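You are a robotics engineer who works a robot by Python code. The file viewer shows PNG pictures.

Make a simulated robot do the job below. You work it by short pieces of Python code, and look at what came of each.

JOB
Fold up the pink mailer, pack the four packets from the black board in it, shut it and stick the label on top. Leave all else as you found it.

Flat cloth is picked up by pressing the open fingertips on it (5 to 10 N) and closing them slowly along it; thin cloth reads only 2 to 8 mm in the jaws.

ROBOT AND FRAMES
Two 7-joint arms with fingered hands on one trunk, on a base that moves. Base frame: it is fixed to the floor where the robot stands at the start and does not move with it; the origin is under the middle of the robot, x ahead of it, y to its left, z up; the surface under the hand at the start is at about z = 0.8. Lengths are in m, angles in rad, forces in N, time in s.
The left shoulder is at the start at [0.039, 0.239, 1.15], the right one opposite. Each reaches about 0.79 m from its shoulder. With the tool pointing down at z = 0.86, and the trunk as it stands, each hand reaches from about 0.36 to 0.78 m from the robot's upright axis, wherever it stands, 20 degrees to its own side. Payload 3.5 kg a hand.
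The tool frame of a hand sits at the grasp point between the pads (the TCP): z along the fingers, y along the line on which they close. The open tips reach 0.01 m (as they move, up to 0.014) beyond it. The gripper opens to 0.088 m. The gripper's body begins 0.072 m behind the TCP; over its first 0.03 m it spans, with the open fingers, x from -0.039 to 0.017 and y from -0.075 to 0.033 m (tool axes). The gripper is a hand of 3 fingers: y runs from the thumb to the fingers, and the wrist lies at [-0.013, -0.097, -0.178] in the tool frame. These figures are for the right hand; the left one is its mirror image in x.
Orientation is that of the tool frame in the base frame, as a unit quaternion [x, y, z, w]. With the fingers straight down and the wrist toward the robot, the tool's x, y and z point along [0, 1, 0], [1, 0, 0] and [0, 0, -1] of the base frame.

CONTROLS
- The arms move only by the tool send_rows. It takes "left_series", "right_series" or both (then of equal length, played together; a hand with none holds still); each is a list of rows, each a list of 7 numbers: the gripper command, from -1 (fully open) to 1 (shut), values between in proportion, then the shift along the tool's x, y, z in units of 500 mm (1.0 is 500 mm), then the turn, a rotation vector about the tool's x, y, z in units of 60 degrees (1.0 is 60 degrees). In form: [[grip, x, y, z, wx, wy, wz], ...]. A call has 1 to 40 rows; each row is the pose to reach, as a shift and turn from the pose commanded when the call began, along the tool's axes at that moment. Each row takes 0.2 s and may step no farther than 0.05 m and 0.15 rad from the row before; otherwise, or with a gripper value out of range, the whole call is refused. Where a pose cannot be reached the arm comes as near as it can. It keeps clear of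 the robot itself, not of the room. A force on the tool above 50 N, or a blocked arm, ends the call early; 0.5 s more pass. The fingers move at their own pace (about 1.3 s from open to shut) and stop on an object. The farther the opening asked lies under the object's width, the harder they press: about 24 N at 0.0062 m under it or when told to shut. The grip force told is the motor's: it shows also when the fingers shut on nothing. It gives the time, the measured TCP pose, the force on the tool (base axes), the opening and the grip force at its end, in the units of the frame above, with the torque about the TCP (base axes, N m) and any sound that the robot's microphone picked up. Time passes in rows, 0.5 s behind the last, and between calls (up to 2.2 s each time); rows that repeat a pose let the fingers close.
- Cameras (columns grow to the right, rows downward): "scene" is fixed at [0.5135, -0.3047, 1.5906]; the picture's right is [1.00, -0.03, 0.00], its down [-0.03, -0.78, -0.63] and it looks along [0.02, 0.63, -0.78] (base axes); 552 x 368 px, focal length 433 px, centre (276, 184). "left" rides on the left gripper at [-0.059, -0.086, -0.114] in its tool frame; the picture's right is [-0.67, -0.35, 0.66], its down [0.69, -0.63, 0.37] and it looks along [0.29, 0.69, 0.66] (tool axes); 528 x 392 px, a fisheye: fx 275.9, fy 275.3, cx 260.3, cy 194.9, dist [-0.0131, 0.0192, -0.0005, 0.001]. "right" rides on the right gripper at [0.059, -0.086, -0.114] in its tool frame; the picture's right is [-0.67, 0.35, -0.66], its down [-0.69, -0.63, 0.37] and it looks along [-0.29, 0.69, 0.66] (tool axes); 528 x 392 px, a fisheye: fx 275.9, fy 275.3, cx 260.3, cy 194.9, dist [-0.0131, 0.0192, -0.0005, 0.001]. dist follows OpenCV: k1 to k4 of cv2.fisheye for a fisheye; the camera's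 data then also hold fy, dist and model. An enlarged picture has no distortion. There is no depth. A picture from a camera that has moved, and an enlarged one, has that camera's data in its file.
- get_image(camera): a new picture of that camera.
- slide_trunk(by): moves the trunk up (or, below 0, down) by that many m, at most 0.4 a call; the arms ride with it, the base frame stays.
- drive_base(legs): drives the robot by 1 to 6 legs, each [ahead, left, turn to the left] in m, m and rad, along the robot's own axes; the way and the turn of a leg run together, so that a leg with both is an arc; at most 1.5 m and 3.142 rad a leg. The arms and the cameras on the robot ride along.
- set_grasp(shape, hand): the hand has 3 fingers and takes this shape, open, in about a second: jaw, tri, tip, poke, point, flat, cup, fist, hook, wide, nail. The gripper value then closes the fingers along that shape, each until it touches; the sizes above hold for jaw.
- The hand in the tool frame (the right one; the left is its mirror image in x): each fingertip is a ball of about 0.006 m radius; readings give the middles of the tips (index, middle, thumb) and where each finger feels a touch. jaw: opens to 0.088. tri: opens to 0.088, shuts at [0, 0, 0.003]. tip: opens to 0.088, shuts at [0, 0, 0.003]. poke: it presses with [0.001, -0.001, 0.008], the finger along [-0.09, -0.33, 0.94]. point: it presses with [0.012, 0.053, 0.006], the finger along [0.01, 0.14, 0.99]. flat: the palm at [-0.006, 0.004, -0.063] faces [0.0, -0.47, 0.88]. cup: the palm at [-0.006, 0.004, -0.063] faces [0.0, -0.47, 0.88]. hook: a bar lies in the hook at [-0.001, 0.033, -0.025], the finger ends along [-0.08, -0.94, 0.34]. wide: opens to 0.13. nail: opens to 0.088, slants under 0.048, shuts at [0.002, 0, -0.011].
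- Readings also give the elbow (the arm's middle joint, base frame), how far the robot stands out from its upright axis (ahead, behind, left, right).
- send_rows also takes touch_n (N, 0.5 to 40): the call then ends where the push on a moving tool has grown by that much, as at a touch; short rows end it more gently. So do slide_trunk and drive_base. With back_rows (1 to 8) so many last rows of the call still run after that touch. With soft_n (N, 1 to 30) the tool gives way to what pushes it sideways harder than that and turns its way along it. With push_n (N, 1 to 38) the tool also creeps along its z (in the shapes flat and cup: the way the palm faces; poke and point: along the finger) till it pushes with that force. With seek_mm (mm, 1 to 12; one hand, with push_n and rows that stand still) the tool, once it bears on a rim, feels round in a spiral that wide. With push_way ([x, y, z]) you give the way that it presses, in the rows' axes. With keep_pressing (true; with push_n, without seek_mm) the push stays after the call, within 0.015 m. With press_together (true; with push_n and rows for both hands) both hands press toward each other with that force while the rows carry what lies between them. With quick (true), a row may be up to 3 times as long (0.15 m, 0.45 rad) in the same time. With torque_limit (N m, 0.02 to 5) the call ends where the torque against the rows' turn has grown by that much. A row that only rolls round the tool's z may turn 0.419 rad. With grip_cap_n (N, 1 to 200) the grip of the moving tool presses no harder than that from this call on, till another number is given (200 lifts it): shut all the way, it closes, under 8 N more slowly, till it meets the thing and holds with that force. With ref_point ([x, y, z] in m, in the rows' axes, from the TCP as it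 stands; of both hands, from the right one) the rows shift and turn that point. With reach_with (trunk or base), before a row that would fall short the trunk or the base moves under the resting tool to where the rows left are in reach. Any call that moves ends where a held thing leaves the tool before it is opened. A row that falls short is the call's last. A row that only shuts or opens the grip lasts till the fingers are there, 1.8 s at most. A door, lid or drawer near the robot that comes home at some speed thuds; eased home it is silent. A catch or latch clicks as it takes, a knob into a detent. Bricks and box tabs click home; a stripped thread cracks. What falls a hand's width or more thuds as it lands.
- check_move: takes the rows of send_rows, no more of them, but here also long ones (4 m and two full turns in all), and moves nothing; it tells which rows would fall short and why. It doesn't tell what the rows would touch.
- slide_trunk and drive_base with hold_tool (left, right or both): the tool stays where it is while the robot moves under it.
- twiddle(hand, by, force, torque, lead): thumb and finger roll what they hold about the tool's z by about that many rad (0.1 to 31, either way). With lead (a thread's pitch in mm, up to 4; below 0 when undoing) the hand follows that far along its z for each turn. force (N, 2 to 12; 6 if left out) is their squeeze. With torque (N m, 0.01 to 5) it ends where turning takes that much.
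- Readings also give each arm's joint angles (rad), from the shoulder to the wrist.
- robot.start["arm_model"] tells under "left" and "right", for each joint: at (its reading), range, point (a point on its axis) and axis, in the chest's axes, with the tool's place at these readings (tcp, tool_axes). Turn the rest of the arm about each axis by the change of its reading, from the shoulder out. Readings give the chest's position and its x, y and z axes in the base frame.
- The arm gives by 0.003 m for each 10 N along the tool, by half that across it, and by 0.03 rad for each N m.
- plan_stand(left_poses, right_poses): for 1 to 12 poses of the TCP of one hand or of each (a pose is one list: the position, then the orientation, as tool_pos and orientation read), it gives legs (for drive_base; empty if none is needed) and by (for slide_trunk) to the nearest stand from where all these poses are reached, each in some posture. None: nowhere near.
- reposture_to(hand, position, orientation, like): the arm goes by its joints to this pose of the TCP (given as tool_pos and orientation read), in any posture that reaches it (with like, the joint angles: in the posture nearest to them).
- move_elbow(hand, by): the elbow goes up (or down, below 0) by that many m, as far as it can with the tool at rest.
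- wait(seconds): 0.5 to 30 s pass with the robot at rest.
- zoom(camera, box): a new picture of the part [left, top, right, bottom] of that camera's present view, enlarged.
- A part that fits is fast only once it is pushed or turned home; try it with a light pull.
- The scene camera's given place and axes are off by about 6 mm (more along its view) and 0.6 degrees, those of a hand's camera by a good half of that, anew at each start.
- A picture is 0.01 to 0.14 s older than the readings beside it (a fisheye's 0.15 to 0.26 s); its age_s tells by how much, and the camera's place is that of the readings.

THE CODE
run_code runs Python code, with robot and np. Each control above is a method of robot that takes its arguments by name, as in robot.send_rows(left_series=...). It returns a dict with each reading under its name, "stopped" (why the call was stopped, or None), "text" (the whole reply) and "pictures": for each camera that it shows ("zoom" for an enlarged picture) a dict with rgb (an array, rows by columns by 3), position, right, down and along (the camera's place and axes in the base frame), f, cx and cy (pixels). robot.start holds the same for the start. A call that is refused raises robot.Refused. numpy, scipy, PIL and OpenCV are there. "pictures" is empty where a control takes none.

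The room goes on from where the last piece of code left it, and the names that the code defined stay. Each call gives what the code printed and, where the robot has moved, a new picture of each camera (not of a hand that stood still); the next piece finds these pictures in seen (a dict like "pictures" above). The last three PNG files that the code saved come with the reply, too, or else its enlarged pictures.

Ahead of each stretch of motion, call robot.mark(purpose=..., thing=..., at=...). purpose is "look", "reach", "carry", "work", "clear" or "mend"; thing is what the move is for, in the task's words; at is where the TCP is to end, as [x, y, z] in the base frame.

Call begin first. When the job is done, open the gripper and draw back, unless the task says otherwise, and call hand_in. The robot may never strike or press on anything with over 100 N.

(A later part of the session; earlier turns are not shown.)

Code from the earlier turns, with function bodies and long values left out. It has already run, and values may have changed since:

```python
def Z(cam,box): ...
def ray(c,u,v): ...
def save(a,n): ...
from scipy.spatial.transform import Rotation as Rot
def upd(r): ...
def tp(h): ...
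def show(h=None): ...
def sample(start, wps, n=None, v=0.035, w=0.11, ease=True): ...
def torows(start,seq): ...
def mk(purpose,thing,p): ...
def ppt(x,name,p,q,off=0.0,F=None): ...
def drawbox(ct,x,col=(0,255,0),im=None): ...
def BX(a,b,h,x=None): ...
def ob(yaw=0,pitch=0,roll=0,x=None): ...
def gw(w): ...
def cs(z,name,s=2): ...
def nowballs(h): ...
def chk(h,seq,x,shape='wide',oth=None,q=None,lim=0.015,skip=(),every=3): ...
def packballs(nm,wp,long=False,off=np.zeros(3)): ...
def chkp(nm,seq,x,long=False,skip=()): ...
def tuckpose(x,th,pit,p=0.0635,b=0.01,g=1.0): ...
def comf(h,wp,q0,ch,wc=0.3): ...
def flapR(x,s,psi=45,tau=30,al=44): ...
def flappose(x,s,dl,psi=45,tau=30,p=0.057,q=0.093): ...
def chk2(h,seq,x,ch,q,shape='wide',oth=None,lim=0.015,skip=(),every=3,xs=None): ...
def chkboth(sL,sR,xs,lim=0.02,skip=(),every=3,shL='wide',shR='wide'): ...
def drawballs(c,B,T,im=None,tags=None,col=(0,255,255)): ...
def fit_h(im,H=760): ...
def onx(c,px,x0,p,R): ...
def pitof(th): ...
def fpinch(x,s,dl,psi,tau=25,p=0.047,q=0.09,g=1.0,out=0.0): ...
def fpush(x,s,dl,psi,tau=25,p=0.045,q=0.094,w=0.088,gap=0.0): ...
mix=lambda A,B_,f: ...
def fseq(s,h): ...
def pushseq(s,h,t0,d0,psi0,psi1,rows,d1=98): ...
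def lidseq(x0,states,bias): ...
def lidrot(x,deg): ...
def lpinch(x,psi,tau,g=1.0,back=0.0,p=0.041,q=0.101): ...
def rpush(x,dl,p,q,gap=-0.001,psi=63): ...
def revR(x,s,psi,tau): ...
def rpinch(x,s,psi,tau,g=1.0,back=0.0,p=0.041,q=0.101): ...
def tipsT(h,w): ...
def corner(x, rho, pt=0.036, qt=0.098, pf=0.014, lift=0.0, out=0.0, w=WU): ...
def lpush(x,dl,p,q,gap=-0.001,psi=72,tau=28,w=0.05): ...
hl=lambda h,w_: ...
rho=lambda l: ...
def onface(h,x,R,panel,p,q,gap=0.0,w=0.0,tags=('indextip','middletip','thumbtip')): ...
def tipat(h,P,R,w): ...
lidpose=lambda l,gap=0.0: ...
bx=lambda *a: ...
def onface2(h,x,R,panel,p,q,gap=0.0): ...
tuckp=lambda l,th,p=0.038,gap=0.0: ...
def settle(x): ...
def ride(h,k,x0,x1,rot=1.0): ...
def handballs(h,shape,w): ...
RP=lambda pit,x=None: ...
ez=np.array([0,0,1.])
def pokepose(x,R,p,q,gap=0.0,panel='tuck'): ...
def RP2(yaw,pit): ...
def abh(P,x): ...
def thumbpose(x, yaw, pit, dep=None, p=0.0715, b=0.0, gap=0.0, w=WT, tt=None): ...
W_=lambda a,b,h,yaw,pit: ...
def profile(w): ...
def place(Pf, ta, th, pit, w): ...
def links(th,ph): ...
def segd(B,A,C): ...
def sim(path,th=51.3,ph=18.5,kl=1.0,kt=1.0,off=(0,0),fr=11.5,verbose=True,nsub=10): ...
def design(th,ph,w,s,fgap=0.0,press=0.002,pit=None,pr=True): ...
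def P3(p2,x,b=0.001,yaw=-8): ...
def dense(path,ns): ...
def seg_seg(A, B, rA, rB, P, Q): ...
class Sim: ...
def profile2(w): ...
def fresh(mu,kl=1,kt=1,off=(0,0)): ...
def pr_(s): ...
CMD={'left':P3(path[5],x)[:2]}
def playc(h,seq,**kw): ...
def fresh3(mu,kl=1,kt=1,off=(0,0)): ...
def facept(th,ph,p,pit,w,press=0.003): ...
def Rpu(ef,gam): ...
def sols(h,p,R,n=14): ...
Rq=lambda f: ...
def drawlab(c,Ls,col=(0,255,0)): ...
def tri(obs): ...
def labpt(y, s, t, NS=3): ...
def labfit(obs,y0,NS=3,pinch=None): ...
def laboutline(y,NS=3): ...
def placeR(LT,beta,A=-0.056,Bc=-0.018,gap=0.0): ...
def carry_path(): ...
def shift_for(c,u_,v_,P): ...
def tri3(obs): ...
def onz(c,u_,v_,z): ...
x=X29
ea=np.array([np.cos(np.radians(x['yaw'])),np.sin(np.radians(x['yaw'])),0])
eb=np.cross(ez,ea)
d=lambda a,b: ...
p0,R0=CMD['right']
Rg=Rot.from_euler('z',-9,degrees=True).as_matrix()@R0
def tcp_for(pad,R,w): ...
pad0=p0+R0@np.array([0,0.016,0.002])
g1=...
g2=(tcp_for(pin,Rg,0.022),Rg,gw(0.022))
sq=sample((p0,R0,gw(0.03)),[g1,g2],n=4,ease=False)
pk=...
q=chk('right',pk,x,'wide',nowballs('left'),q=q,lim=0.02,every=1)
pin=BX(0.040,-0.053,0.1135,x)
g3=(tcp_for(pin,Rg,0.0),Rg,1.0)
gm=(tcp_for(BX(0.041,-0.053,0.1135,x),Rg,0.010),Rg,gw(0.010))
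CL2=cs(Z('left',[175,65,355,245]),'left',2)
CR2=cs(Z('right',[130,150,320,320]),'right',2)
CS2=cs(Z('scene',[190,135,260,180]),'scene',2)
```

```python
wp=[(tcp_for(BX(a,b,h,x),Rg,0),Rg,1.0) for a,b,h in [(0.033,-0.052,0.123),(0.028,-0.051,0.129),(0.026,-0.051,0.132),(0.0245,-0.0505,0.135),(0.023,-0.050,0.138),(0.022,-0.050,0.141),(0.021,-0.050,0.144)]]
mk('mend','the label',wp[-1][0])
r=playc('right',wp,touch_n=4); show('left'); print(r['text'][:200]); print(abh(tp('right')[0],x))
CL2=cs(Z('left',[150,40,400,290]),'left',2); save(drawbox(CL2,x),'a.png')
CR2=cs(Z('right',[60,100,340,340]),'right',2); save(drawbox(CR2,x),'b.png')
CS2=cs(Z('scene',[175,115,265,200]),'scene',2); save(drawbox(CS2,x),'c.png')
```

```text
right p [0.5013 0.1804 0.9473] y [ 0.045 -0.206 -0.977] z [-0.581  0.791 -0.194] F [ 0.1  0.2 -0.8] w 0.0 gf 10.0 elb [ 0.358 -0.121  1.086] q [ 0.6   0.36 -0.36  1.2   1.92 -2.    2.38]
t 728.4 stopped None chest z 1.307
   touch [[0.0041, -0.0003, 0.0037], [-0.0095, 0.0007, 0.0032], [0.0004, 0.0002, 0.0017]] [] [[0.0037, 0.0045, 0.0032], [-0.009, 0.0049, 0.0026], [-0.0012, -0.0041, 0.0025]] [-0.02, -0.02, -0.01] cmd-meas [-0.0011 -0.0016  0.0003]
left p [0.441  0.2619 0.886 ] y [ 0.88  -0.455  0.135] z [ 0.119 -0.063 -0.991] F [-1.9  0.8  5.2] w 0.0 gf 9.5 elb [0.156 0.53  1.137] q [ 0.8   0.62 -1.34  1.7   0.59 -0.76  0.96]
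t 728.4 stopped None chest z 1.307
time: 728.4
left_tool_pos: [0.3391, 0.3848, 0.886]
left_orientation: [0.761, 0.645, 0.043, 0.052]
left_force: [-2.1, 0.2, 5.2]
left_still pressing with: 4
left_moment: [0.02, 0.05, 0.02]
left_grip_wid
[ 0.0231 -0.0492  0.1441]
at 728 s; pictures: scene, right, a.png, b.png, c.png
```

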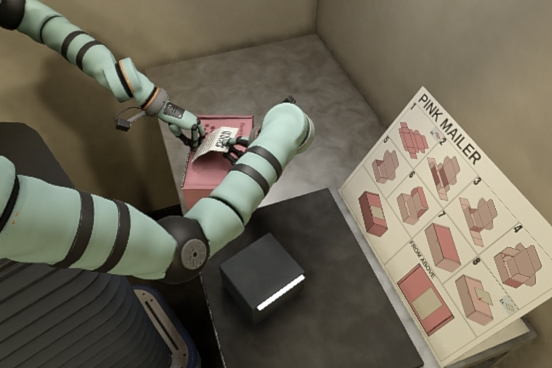

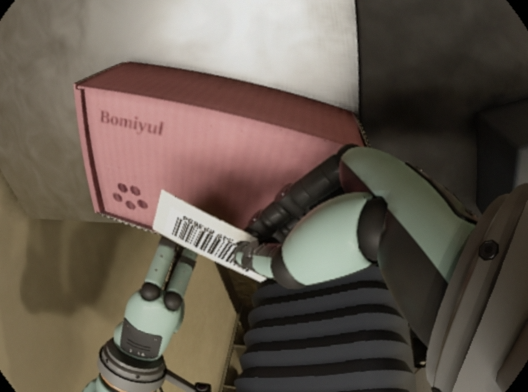

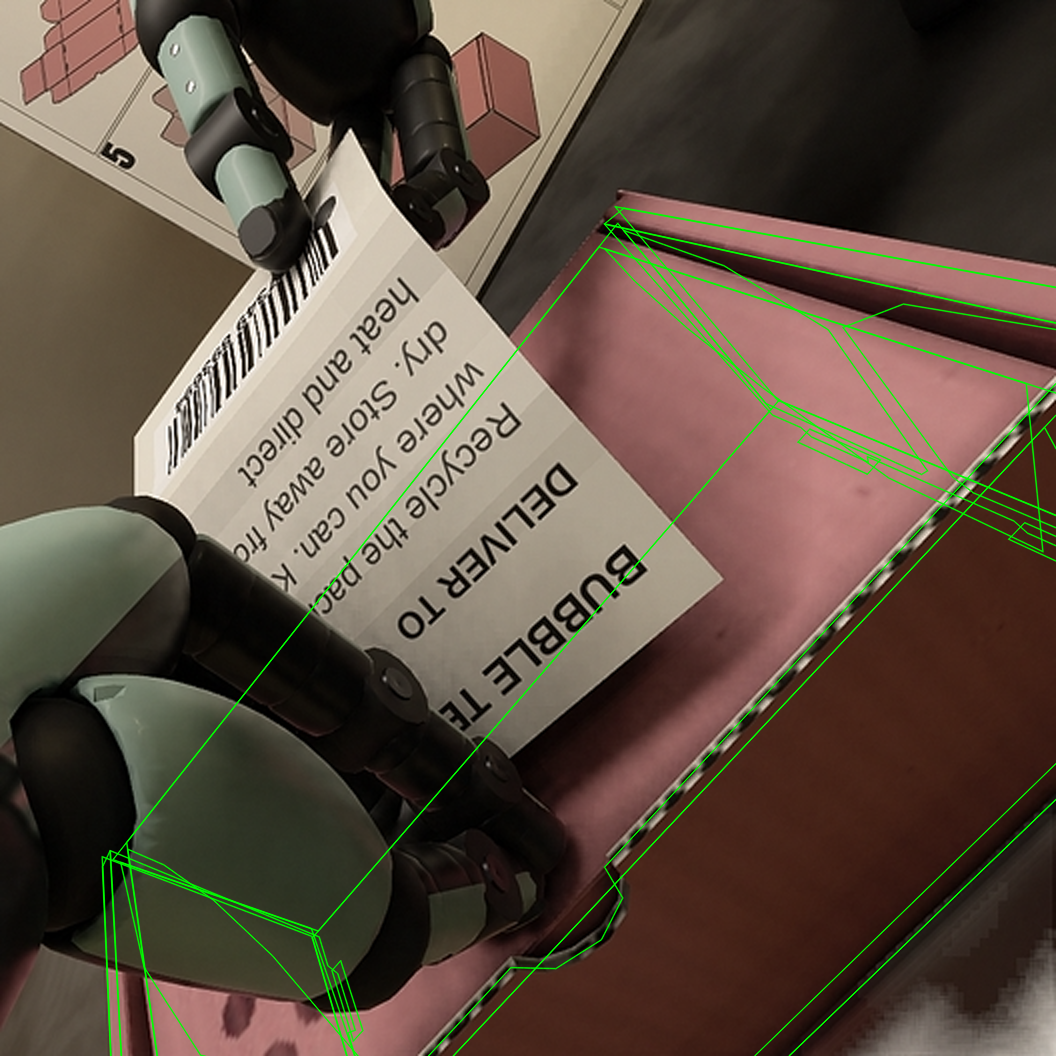

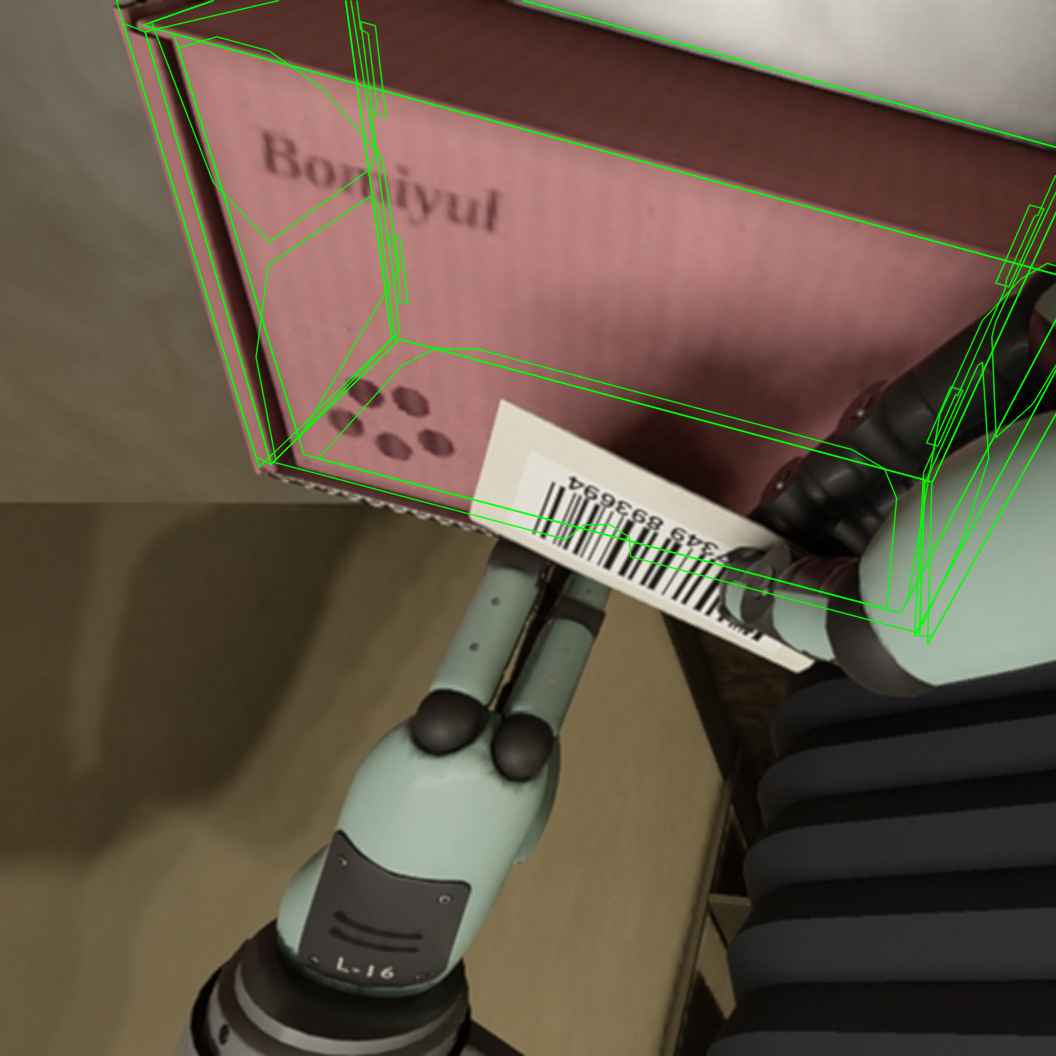

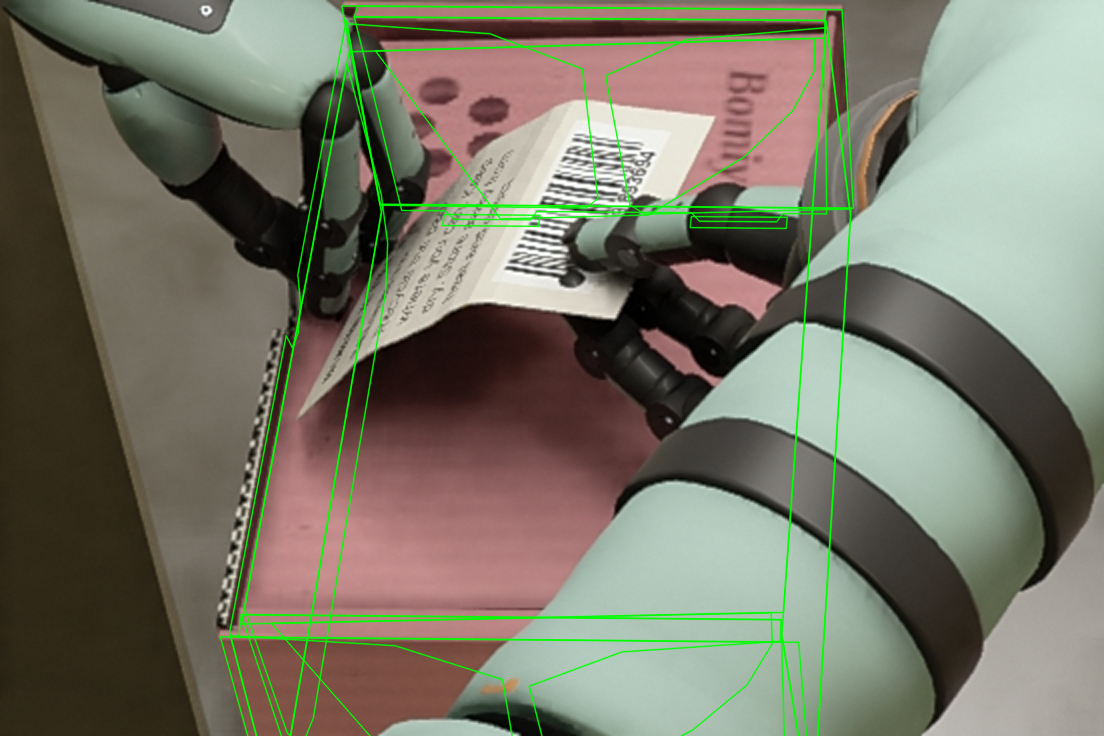

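```python
PT={}
for n,o in dict(fr=[(CL2,722,578),(CS2,298,418)],br=[(CL2,350,128),(CS2,616,319)],bl=[(CL2,134,437),(CR2,501,400),(CS2,714,116)],k2l=[(CR2,470,515),(CS2,572,101)]).items():
    P,e=tri3(o); PT[n]=P; print(n,abh(P,x),e)
CL3=cs(Z('left',[170,60,340,250]),'left',2); save(CL3['rgb'],'a.png')
CS3=cs(Z('scene',[187,120,247,170]),'scene',2); save(CS3['rgb'],'b.png')
CR3=cs(Z('right',[140,175,290,300]),'right',2); save(CR3['rgb'],'c.png')
```

```text
fr [-0.0588 -0.0535  0.0895] [1.6, 1.6]
br [ 0.0288 -0.074   0.1485] [1.5, 1.5]
bl [ 0.0474 -0.0007  0.144 ] [1.4, 0.6, 1.6]
k2l [0.0106 0.0091 0.1403] [0.9, 0.9]
at 728 s; pictures: a.png, b.png, c.png
```

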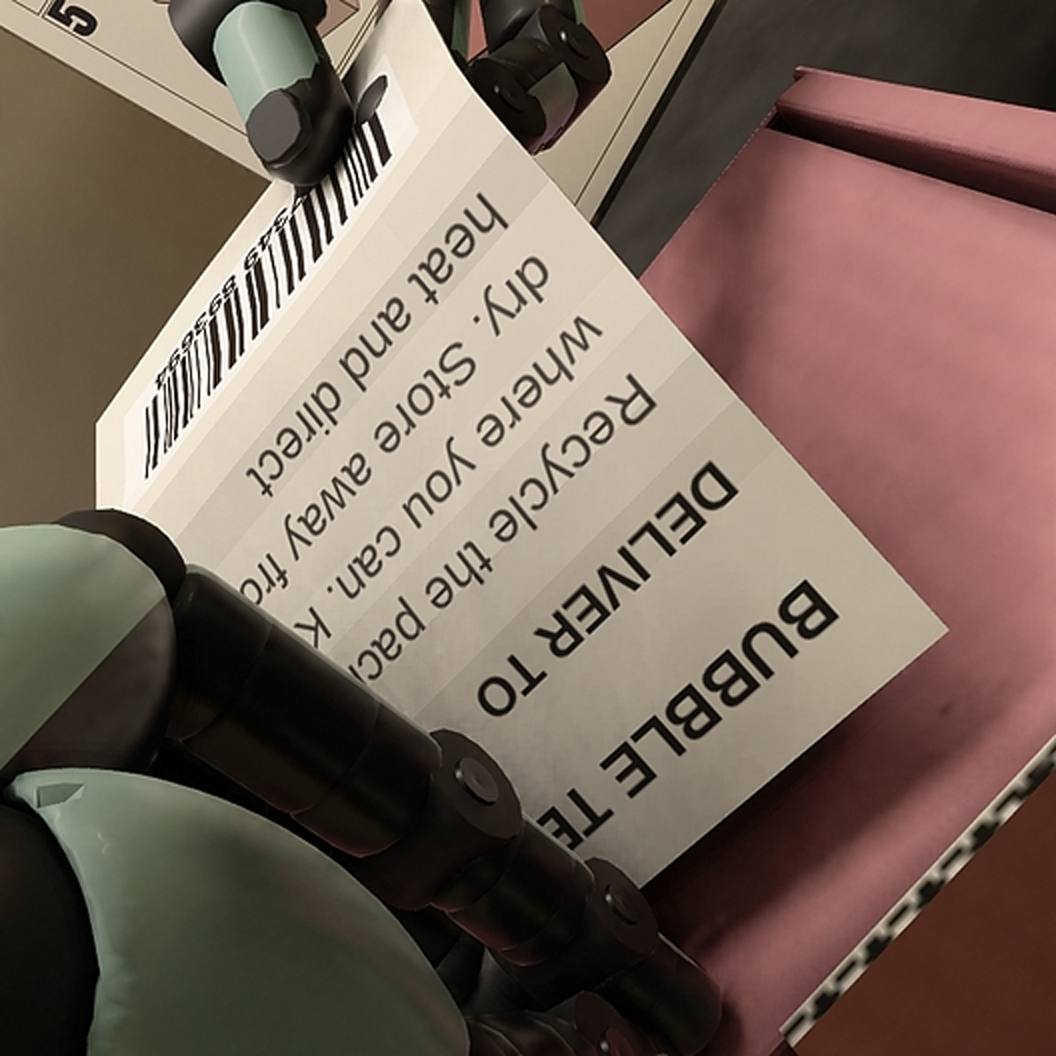

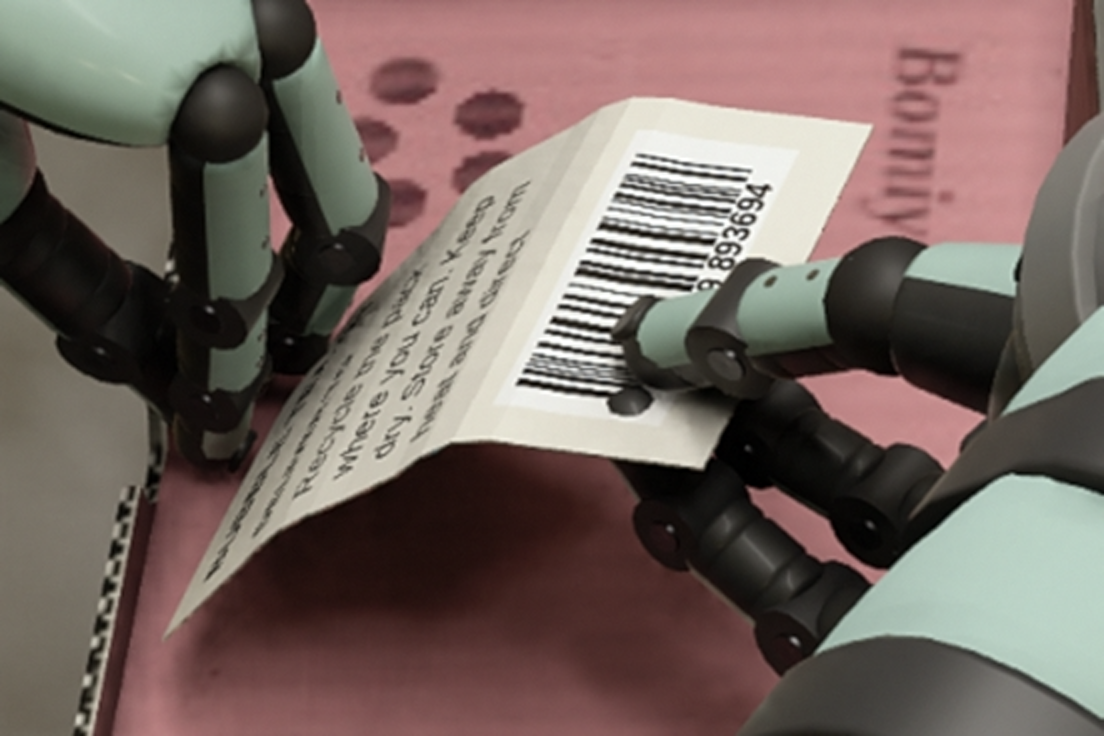

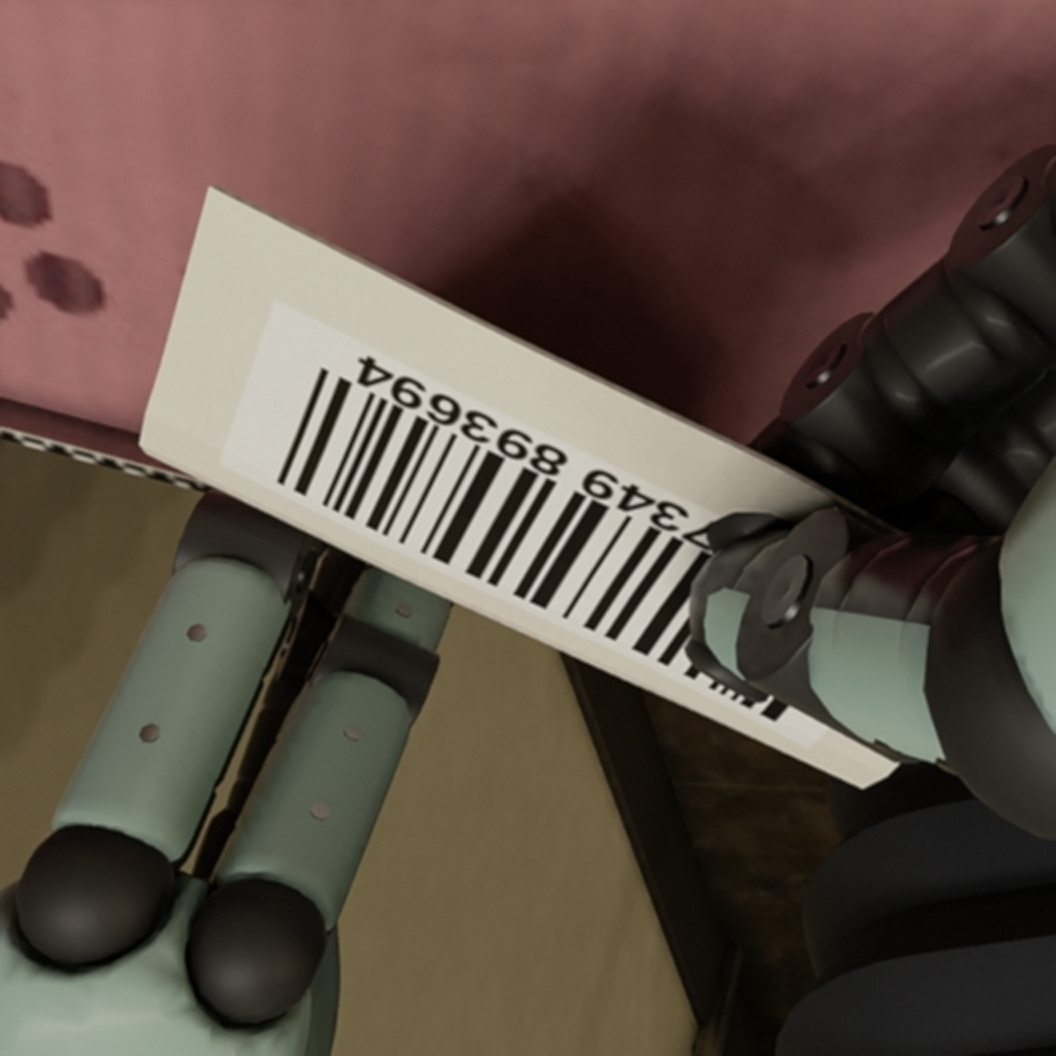

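```python
PT={}
for n,o in dict(fr=[(CL3,948,630),(CS3,163,639)],k1r=[(CL3,775,425),(CS3,262,545)],k2r=[(CL3,508,130),(CS3,470,440),(CR3,863,789)],br=[(CL2,350,128),(CS3,705,469)],bl=[(CL3,96,424),(CR3,210,186),(CS3,872,124)],k2l=[(CR3,141,445),(CS3,632,97)]).items():
    P,e=tri3(o); PT[n]=P; print(n,abh(P,x),e)
pm,Rm=tp('right'); print('tcp',abh(pm,x))
e=(PT['bl']-PT['br'])/np.linalg.norm(PT['bl']-PT['br'])+(PT['k2l']-PT['k2r'])/np.linalg.norm(PT['k2l']-PT['k2r']); e/=np.linalg.norm(e)
print('edge',np.round([e@ea,e@eb,e@ez],3))
# turn so that the label's cross direction is eb
ax=np.cross(e,eb); dR=Rot.from_rotvec(ax/np.linalg.norm(ax)*np.arcsin(np.linalg.norm(ax))).as_matrix()
Rn=dR@Rm; off=CMD['right'][0]-pm
fr_rel=dR@(PT['fr']-pm); print('fr rel',np.round([fr_rel@ea,fr_rel@eb,fr_rel@ez],4))
br_rel=dR@(PT['br']-pm); print('br rel',np.round([br_rel@ea,br_rel@eb,br_rel@ez],4))
tgt=ppt(x,'lid',0.0669+0.057,-0.058,-0.002)
pT=tgt-fr_rel; print('touch tcp',abh(pT,x))
pE=BX(0.032,abh(pT,x)[1],0.1135,x)
r1=(pT+ez*0.008+ea*0.003,Rn,1.0); r2=(pT,Rn,1.0); r3=(pE,Rn,1.0)
sR=sample(CMD['right']+(1.0,),[r1],n=3,ease=False)+[r2]+sample(r2,[r3],n=3,ease=False)
Rl=ob(-8,8,0,x)
prs=onface('left',x,Rl,'lid',0.0669+0.040,-0.020,0.0); print(abh(prs[0],x))
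l1=(BX(-0.068,0.006,0.112,x),CMD['left'][1],1.0); l2=(BX(-0.062,-0.008,0.116,x),Rl,1.0); l3=(prs[0]+ez*0.016-ea*0.002,Rl,1.0)
CMD['left']=tp('left')
sL=sample(CMD['left']+(1.0,),[l1],n=2,ease=False)+sample(l1,[l2],n=2,ease=False)+sample(l2,[l3],n=3,ease=False)
chk('right',sR,x,'wide',nowballs('left'),lim=0.012,every=1); chk('left',sL,x,'wide',nowballs('right'),lim=0.012,every=1)
print(robot.check_move(left_series=torows(CMD['left'],sL),right_series=torows(CMD['right'],sR))['text'])
```

```text
fr [-0.0589 -0.0535  0.0892] [1.4, 1.4]
k1r [-0.0415 -0.0566  0.1107] [3.3, 3.3]
k2r [-0.0077 -0.0642  0.1411] [4.0, 3.8, 2.2]
br [ 0.0288 -0.0741  0.1485] [1.4, 1.4]
bl [ 0.0475 -0.0007  0.1439] [1.4, 0.6, 1.7]
k2l [0.011  0.0087 0.1409] [0.9, 0.9]
tcp [ 0.0231 -0.0492  0.1441]
edge [ 0.247  0.968 -0.031]
fr rel [-0.0786 -0.0228 -0.0554]
br rel [ 0.0117 -0.0228  0.0036]
touch tcp [ 0.0209 -0.0352  0.1286]
[-0.0346 -0.0209  0.0842]
0 0.0 [ 0.7  0.3 -0.4  1.1  1.9 -2.   2.3] [ 0.37 -0.1   1.1 ] []
1 0.0 [ 0.7  0.3 -0.4  0.9  2.  -2.1  2.2] [ 0.38 -0.09  1.11] []
2 0.0 [ 0.8  0.3 -0.4  0.8  2.  -2.1  2.1] [ 0.39 -0.07  1.12] []
3 0.0 [ 0.8  0.3 -0.4  0.8  1.9 -2.1  2.1] [ 0.38 -0.06  1.12] []
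4 0.0 [ 0.8  0.2 -0.4  0.7  1.9 -2.1  2. ] [ 0.39 -0.06  1.12] []
5 0.0 [ 0.8  0.2 -0.4  0.7  1.9 -2.   2. ] [ 0.39 -0.05  1.13] []
6 0.0 [ 0.9  0.2 -0.4  0.6  1.9 -2.   1.9] [ 0.39 -0.05  1.13] [(8, 'index', 'lid'), (10, 'middle', 'lid'), (11, 'index', 'B')]
0 0.0 [ 0.8  0.7 -1.3  1.7  0.6 -0.8  1. ] [0.16 0.54 1.15] [(12, 'thumbtip', 'F')]
1 0.0 [ 0.8  0.7 -1.3  1.8  0.7 -0.8  1. ] [0.16 0.54 1.16] []
2 0.0 [ 0.8  0.7 -1.3  1.8  0.7 -0.8  1. ] [0.16 0.54 1.15] []
3 0.0 [ 0.9  0.6 -1.3  1.8  0.7 -0.8  1. ] [0.16 0.54 1.15] []
4 0.0 [ 0.9  0.6 -1.3  1.7  0.7 -0.8  1. ] [0.17 0.53 1.15] []
5 0.0 [ 0.9  0.6 -1.3  1.7  0.7 -0.8  1. ] [0.17 0.52 1.15] []
6 0.0 [ 0.9  0.5 -1.3  1.7  0.6 -0.8  1. ] [0.18 0.51 1.14] []
every row is in reach
left fingertips at the last pose, as now bent (base frame): [[0.365, 0.35, 0.9], [0.367, 0.365, 0.901], [0.362, 0.357, 0.902]]
right fingertips at the last pose, as now bent (base frame): [[0.431, 0.345, 0.912], [0.427, 0.333, 0.911], [0.43, 0.342, 0.92]]
at 728 s; pictures: scene
```

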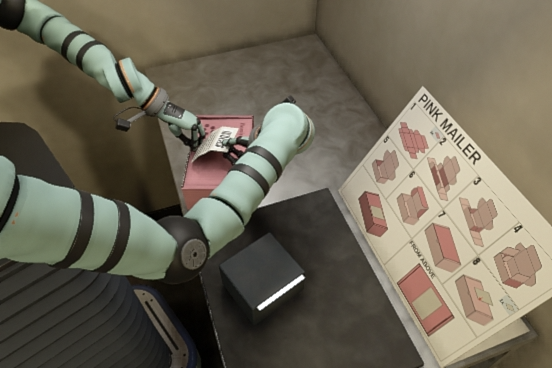

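```python
mk('mend','the label',r1[0])
r=upd(robot.send_rows(left_series=torows(CMD['left'],sL[:3]),right_series=torows(CMD['right'],sR[:3])))
CMD['left']=sL[2][:2]; CMD['right']=sR[2][:2]; show(); print(abh(tp('left')[0],x),abh(sL[2][0],x),abh(tp('right')[0],x),abh(sR[2][0],x))
Lt=[ppt(x,'lid',0.0669-a,b,-0.0015) for a,b in [(-0.058,-0.058),(-0.058,0.018),(0.057,0.018),(0.057,-0.058)]]
CL3=cs(Z('left',[160,60,420,350]),'left',2); save(drawlab(dict(CL3,rgb=drawbox(CL3,x)),Lt),'a.png')
CS3=cs(Z('scene',[182,115,252,175]),'scene',2); save(drawlab(CS3,Lt),'b.png')
CR3=cs(Z('right',[120,160,320,320]),'right',2); save(drawlab(CR3,Lt),'c.png')
```

```text
left p [0.4348 0.2559 0.9164] y [ 0.873 -0.464  0.147] z [ 0.13  -0.07  -0.989] F [-0.5  0.6  0.4] w 0.0 gf 9.7 elb [0.156 0.538 1.147] q [ 0.82  0.66 -1.31  1.81  0.64 -0.85  0.99]
right p [0.5092 0.1932 0.9394] y [ 0.102 -0.163 -0.981] z [-0.754  0.63  -0.183] F [ 0.1  0.3 -0.6] w 0.0 gf 10.2 elb [ 0.387 -0.068  1.123] q [ 0.79  0.27 -0.39  0.83  1.97 -2.1   2.1 ]
t 729.5 stopped None chest z 1.3058
[-0.0659 -0.0022  0.1132] [-0.065 -0.001  0.114] [ 0.0259 -0.0343  0.1362] [ 0.0239 -0.0352  0.1366]
at 729 s; pictures: scene, right, left, a.png, b.png, c.png
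```

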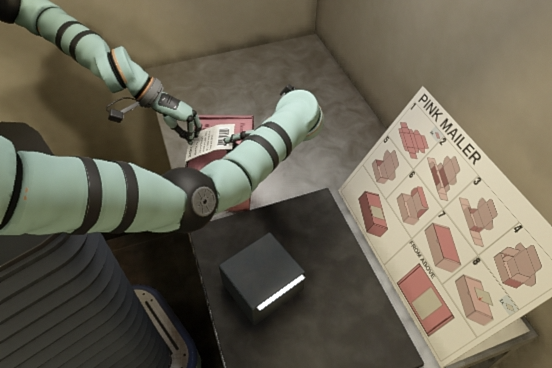

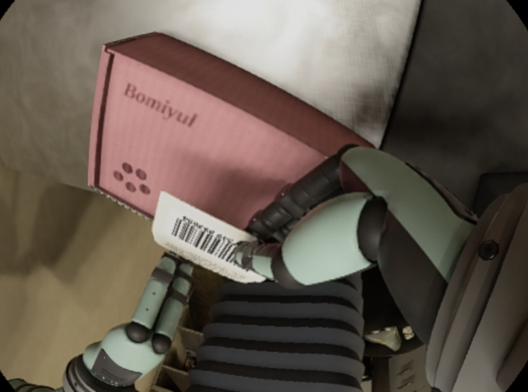

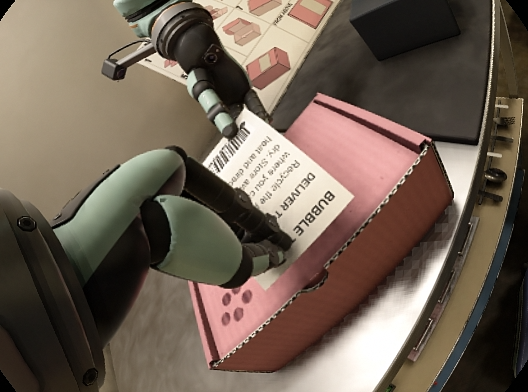

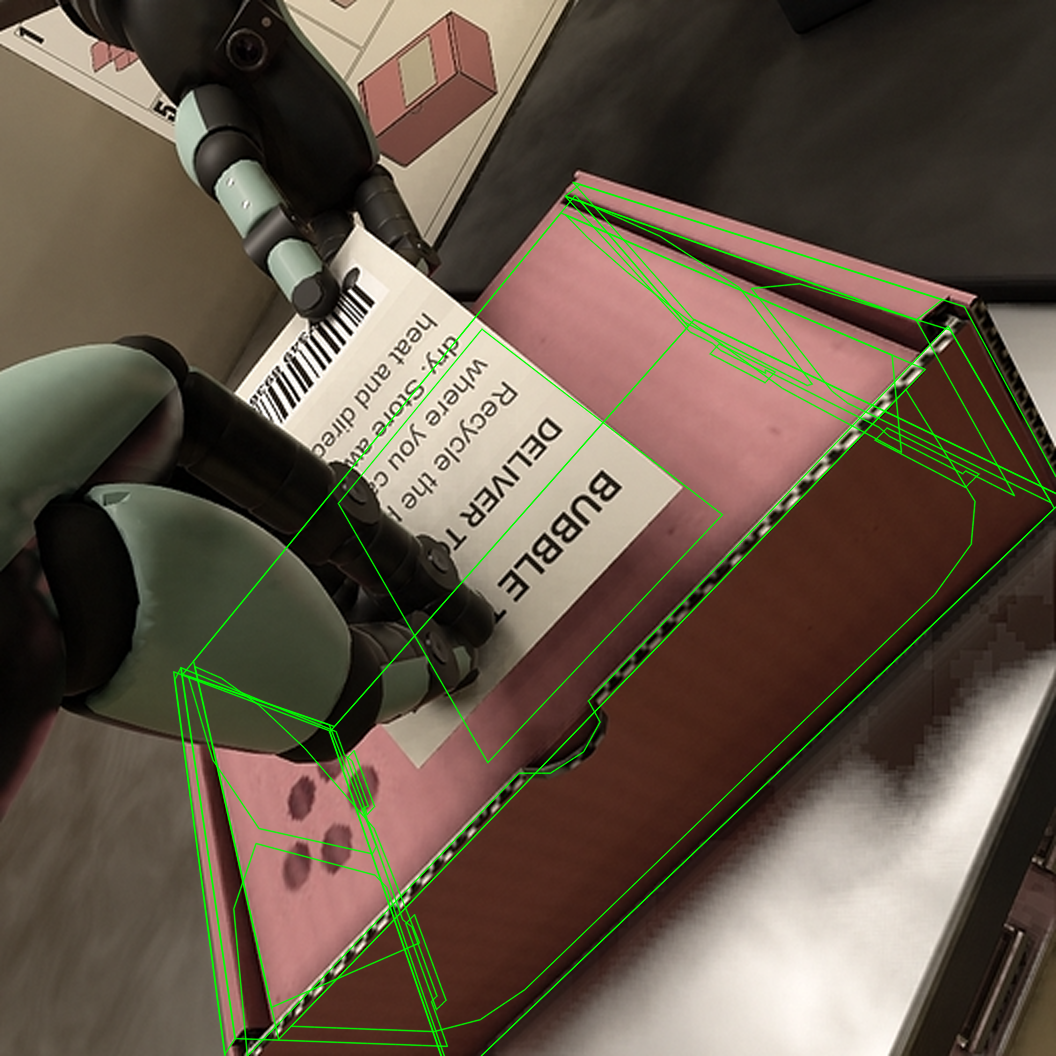

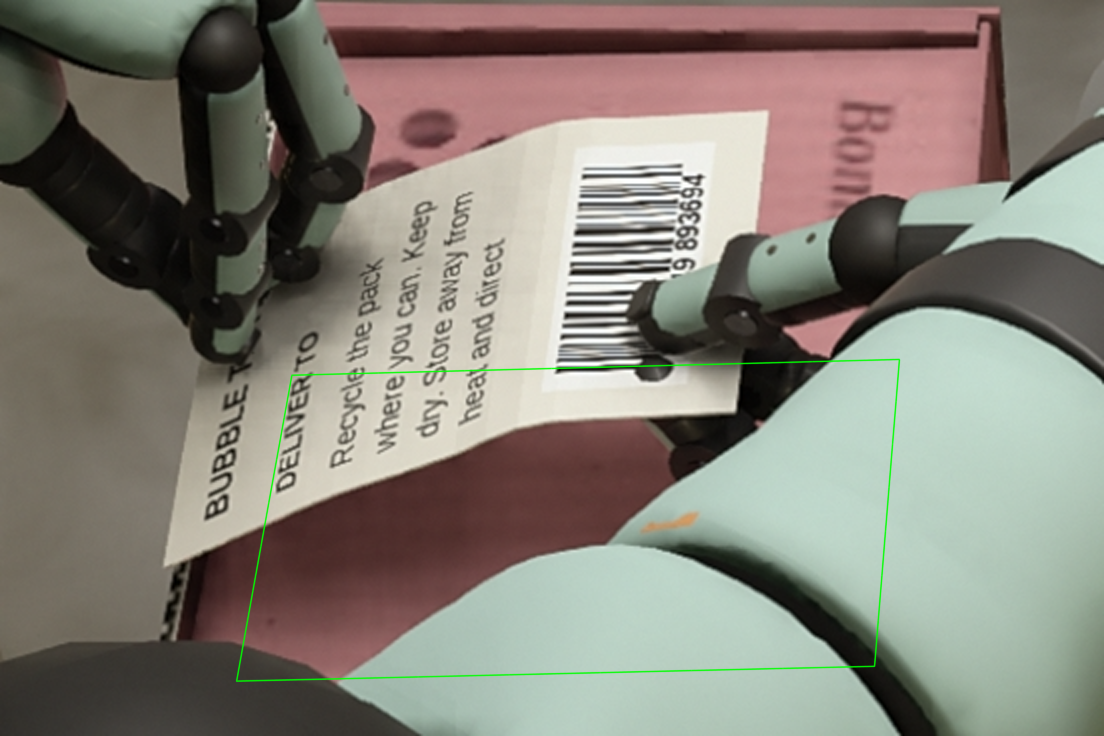

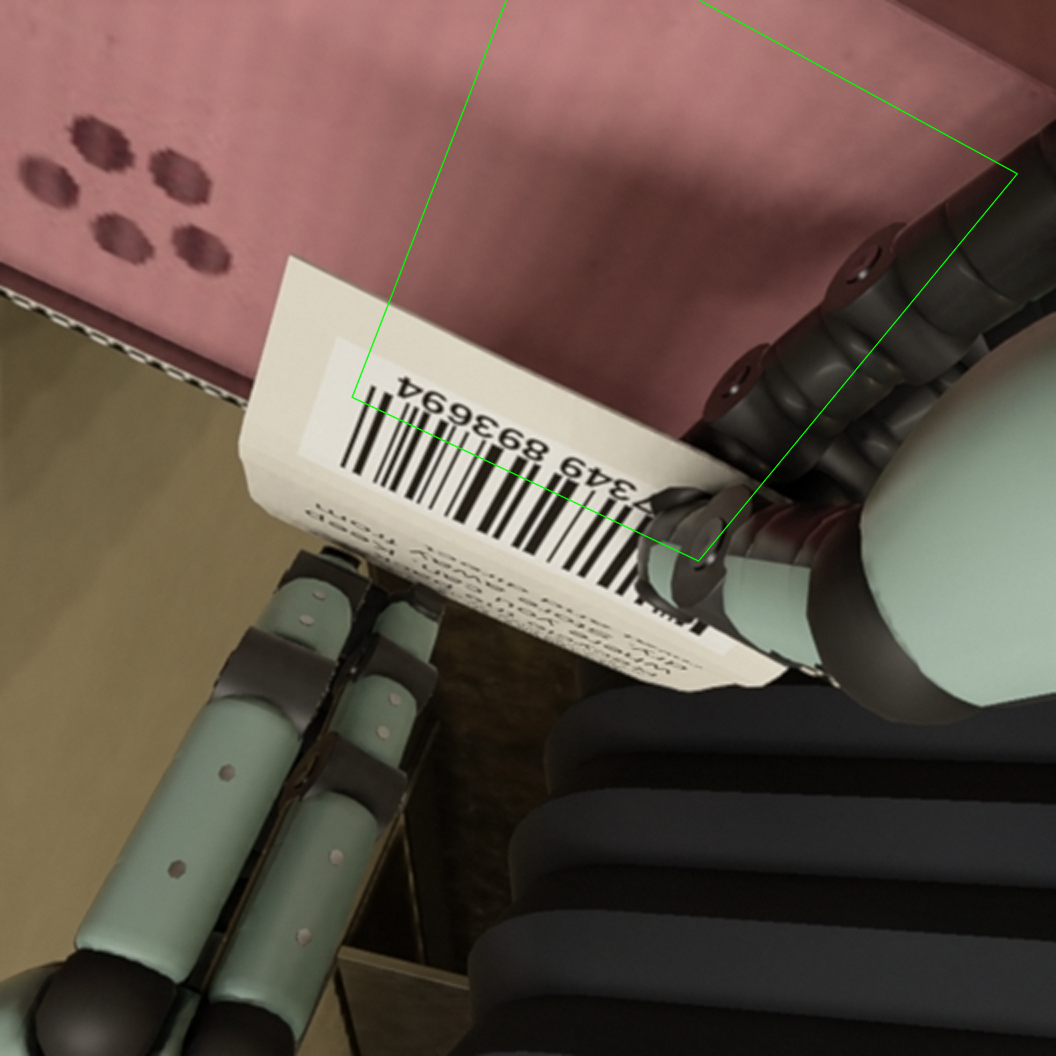

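```python
PT={}
for n,o in dict(fr=[(CL3,682,488),(CS3,163,567)],br=[(CL3,359,225),(CS3,736,413)],bl=[(CR3,290,255),(CS3,768,110)],k2l=[(CR3,239,445),(CS3,556,121)]).items():
    P,e=tri3(o); PT[n]=P; print(n,abh(P,x),e)
d=ray(CL3,418,768); ts=np.linspace(0.1,0.25,1500); Pc=CL3['position']+ts[:,None]*d; dd=np.linalg.norm(Pc-PT['fr'],axis=1)-0.076
for i in np.where(np.diff(np.sign(dd)))[0]: print('fl',abh(Pc[i],x))
print(dd.min(),abh(Pc[np.argmin(dd)],x))
```

```text
fr [-0.0683 -0.0555  0.0992] [0.8, 0.8]
br [ 0.0362 -0.0562  0.1402] [0.8, 0.8]
bl [0.0365 0.0206 0.1378] [1.0, 1.0]
k2l [-0.0019  0.0203  0.135 ] [0.9, 0.9]
fl [-0.1075 -0.008   0.1438]
fl [-0.0664  0.0204  0.0972]
-0.00810686174744514 [-0.0869  0.0063  0.1204]
at 729 s; pictures: none, as the robot has not moved
```

```python
sR=sample(CMD['right']+(1.0,),[r3],n=3,ease=False)+[r3]*3
l2=(BX(-0.050,-0.014,0.113,x),Rl,1.0)
prs=onface('left',x,Rl,'lid',0.0669+0.040,-0.020,0.0)
sL=sample(CMD['left']+(1.0,),[l2],n=2,ease=False)+[(prs[0]+ez*h_,Rl,1.0) for h_ in (0.020,0.011,0.004,0.0)]
mk('mend','the label',r3[0])
r=upd(robot.send_rows(left_series=torows(CMD['left'],sL),right_series=torows(CMD['right'],sR)))
CMD['left']=sL[-1][:2]; CMD['right']=sR[-1][:2]; show(); print(abh(tp('left')[0],x),abh(sL[-1][0],x),abh(tp('right')[0],x),abh(sR[-1][0],x))
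CL3=cs(Z('left',[160,60,420,350]),'left',2); save(drawlab(CL3,Lt),'a.png')
CS3=cs(Z('scene',[182,115,252,175]),'scene',2); save(drawlab(CS3,Lt),'b.png')
CR3=cs(Z('right',[120,160,320,320]),'right',2); save(drawlab(CR3,Lt),'c.png')
```

```text
left p [0.457  0.2254 0.8878] y [ 0.868 -0.475  0.146] z [ 0.127 -0.072 -0.989] F [-0.5 -0.7  3.6] w 0.0 gf 10.1 elb [0.175 0.508 1.133] q [ 0.83  0.52 -1.33  1.62  0.61 -0.78  0.94]
right p [0.5167 0.1899 0.9145] y [ 0.103 -0.165 -0.981] z [-0.754  0.63  -0.185] F [-0.5  0.9 -0.2] w 0.0 gf 9.8 elb [ 0.39  -0.051  1.129] q [ 0.84  0.24 -0.37  0.63  1.89 -2.03  1.93]
t 731.1 stopped None chest z 1.3059
[-0.0344 -0.0227  0.0846] [-0.0346 -0.0209  0.0842] [ 0.034  -0.0348  0.1113] [ 0.032  -0.0352  0.1135]
at 731 s; pictures: scene, right, left, a.png, b.png, c.png
```

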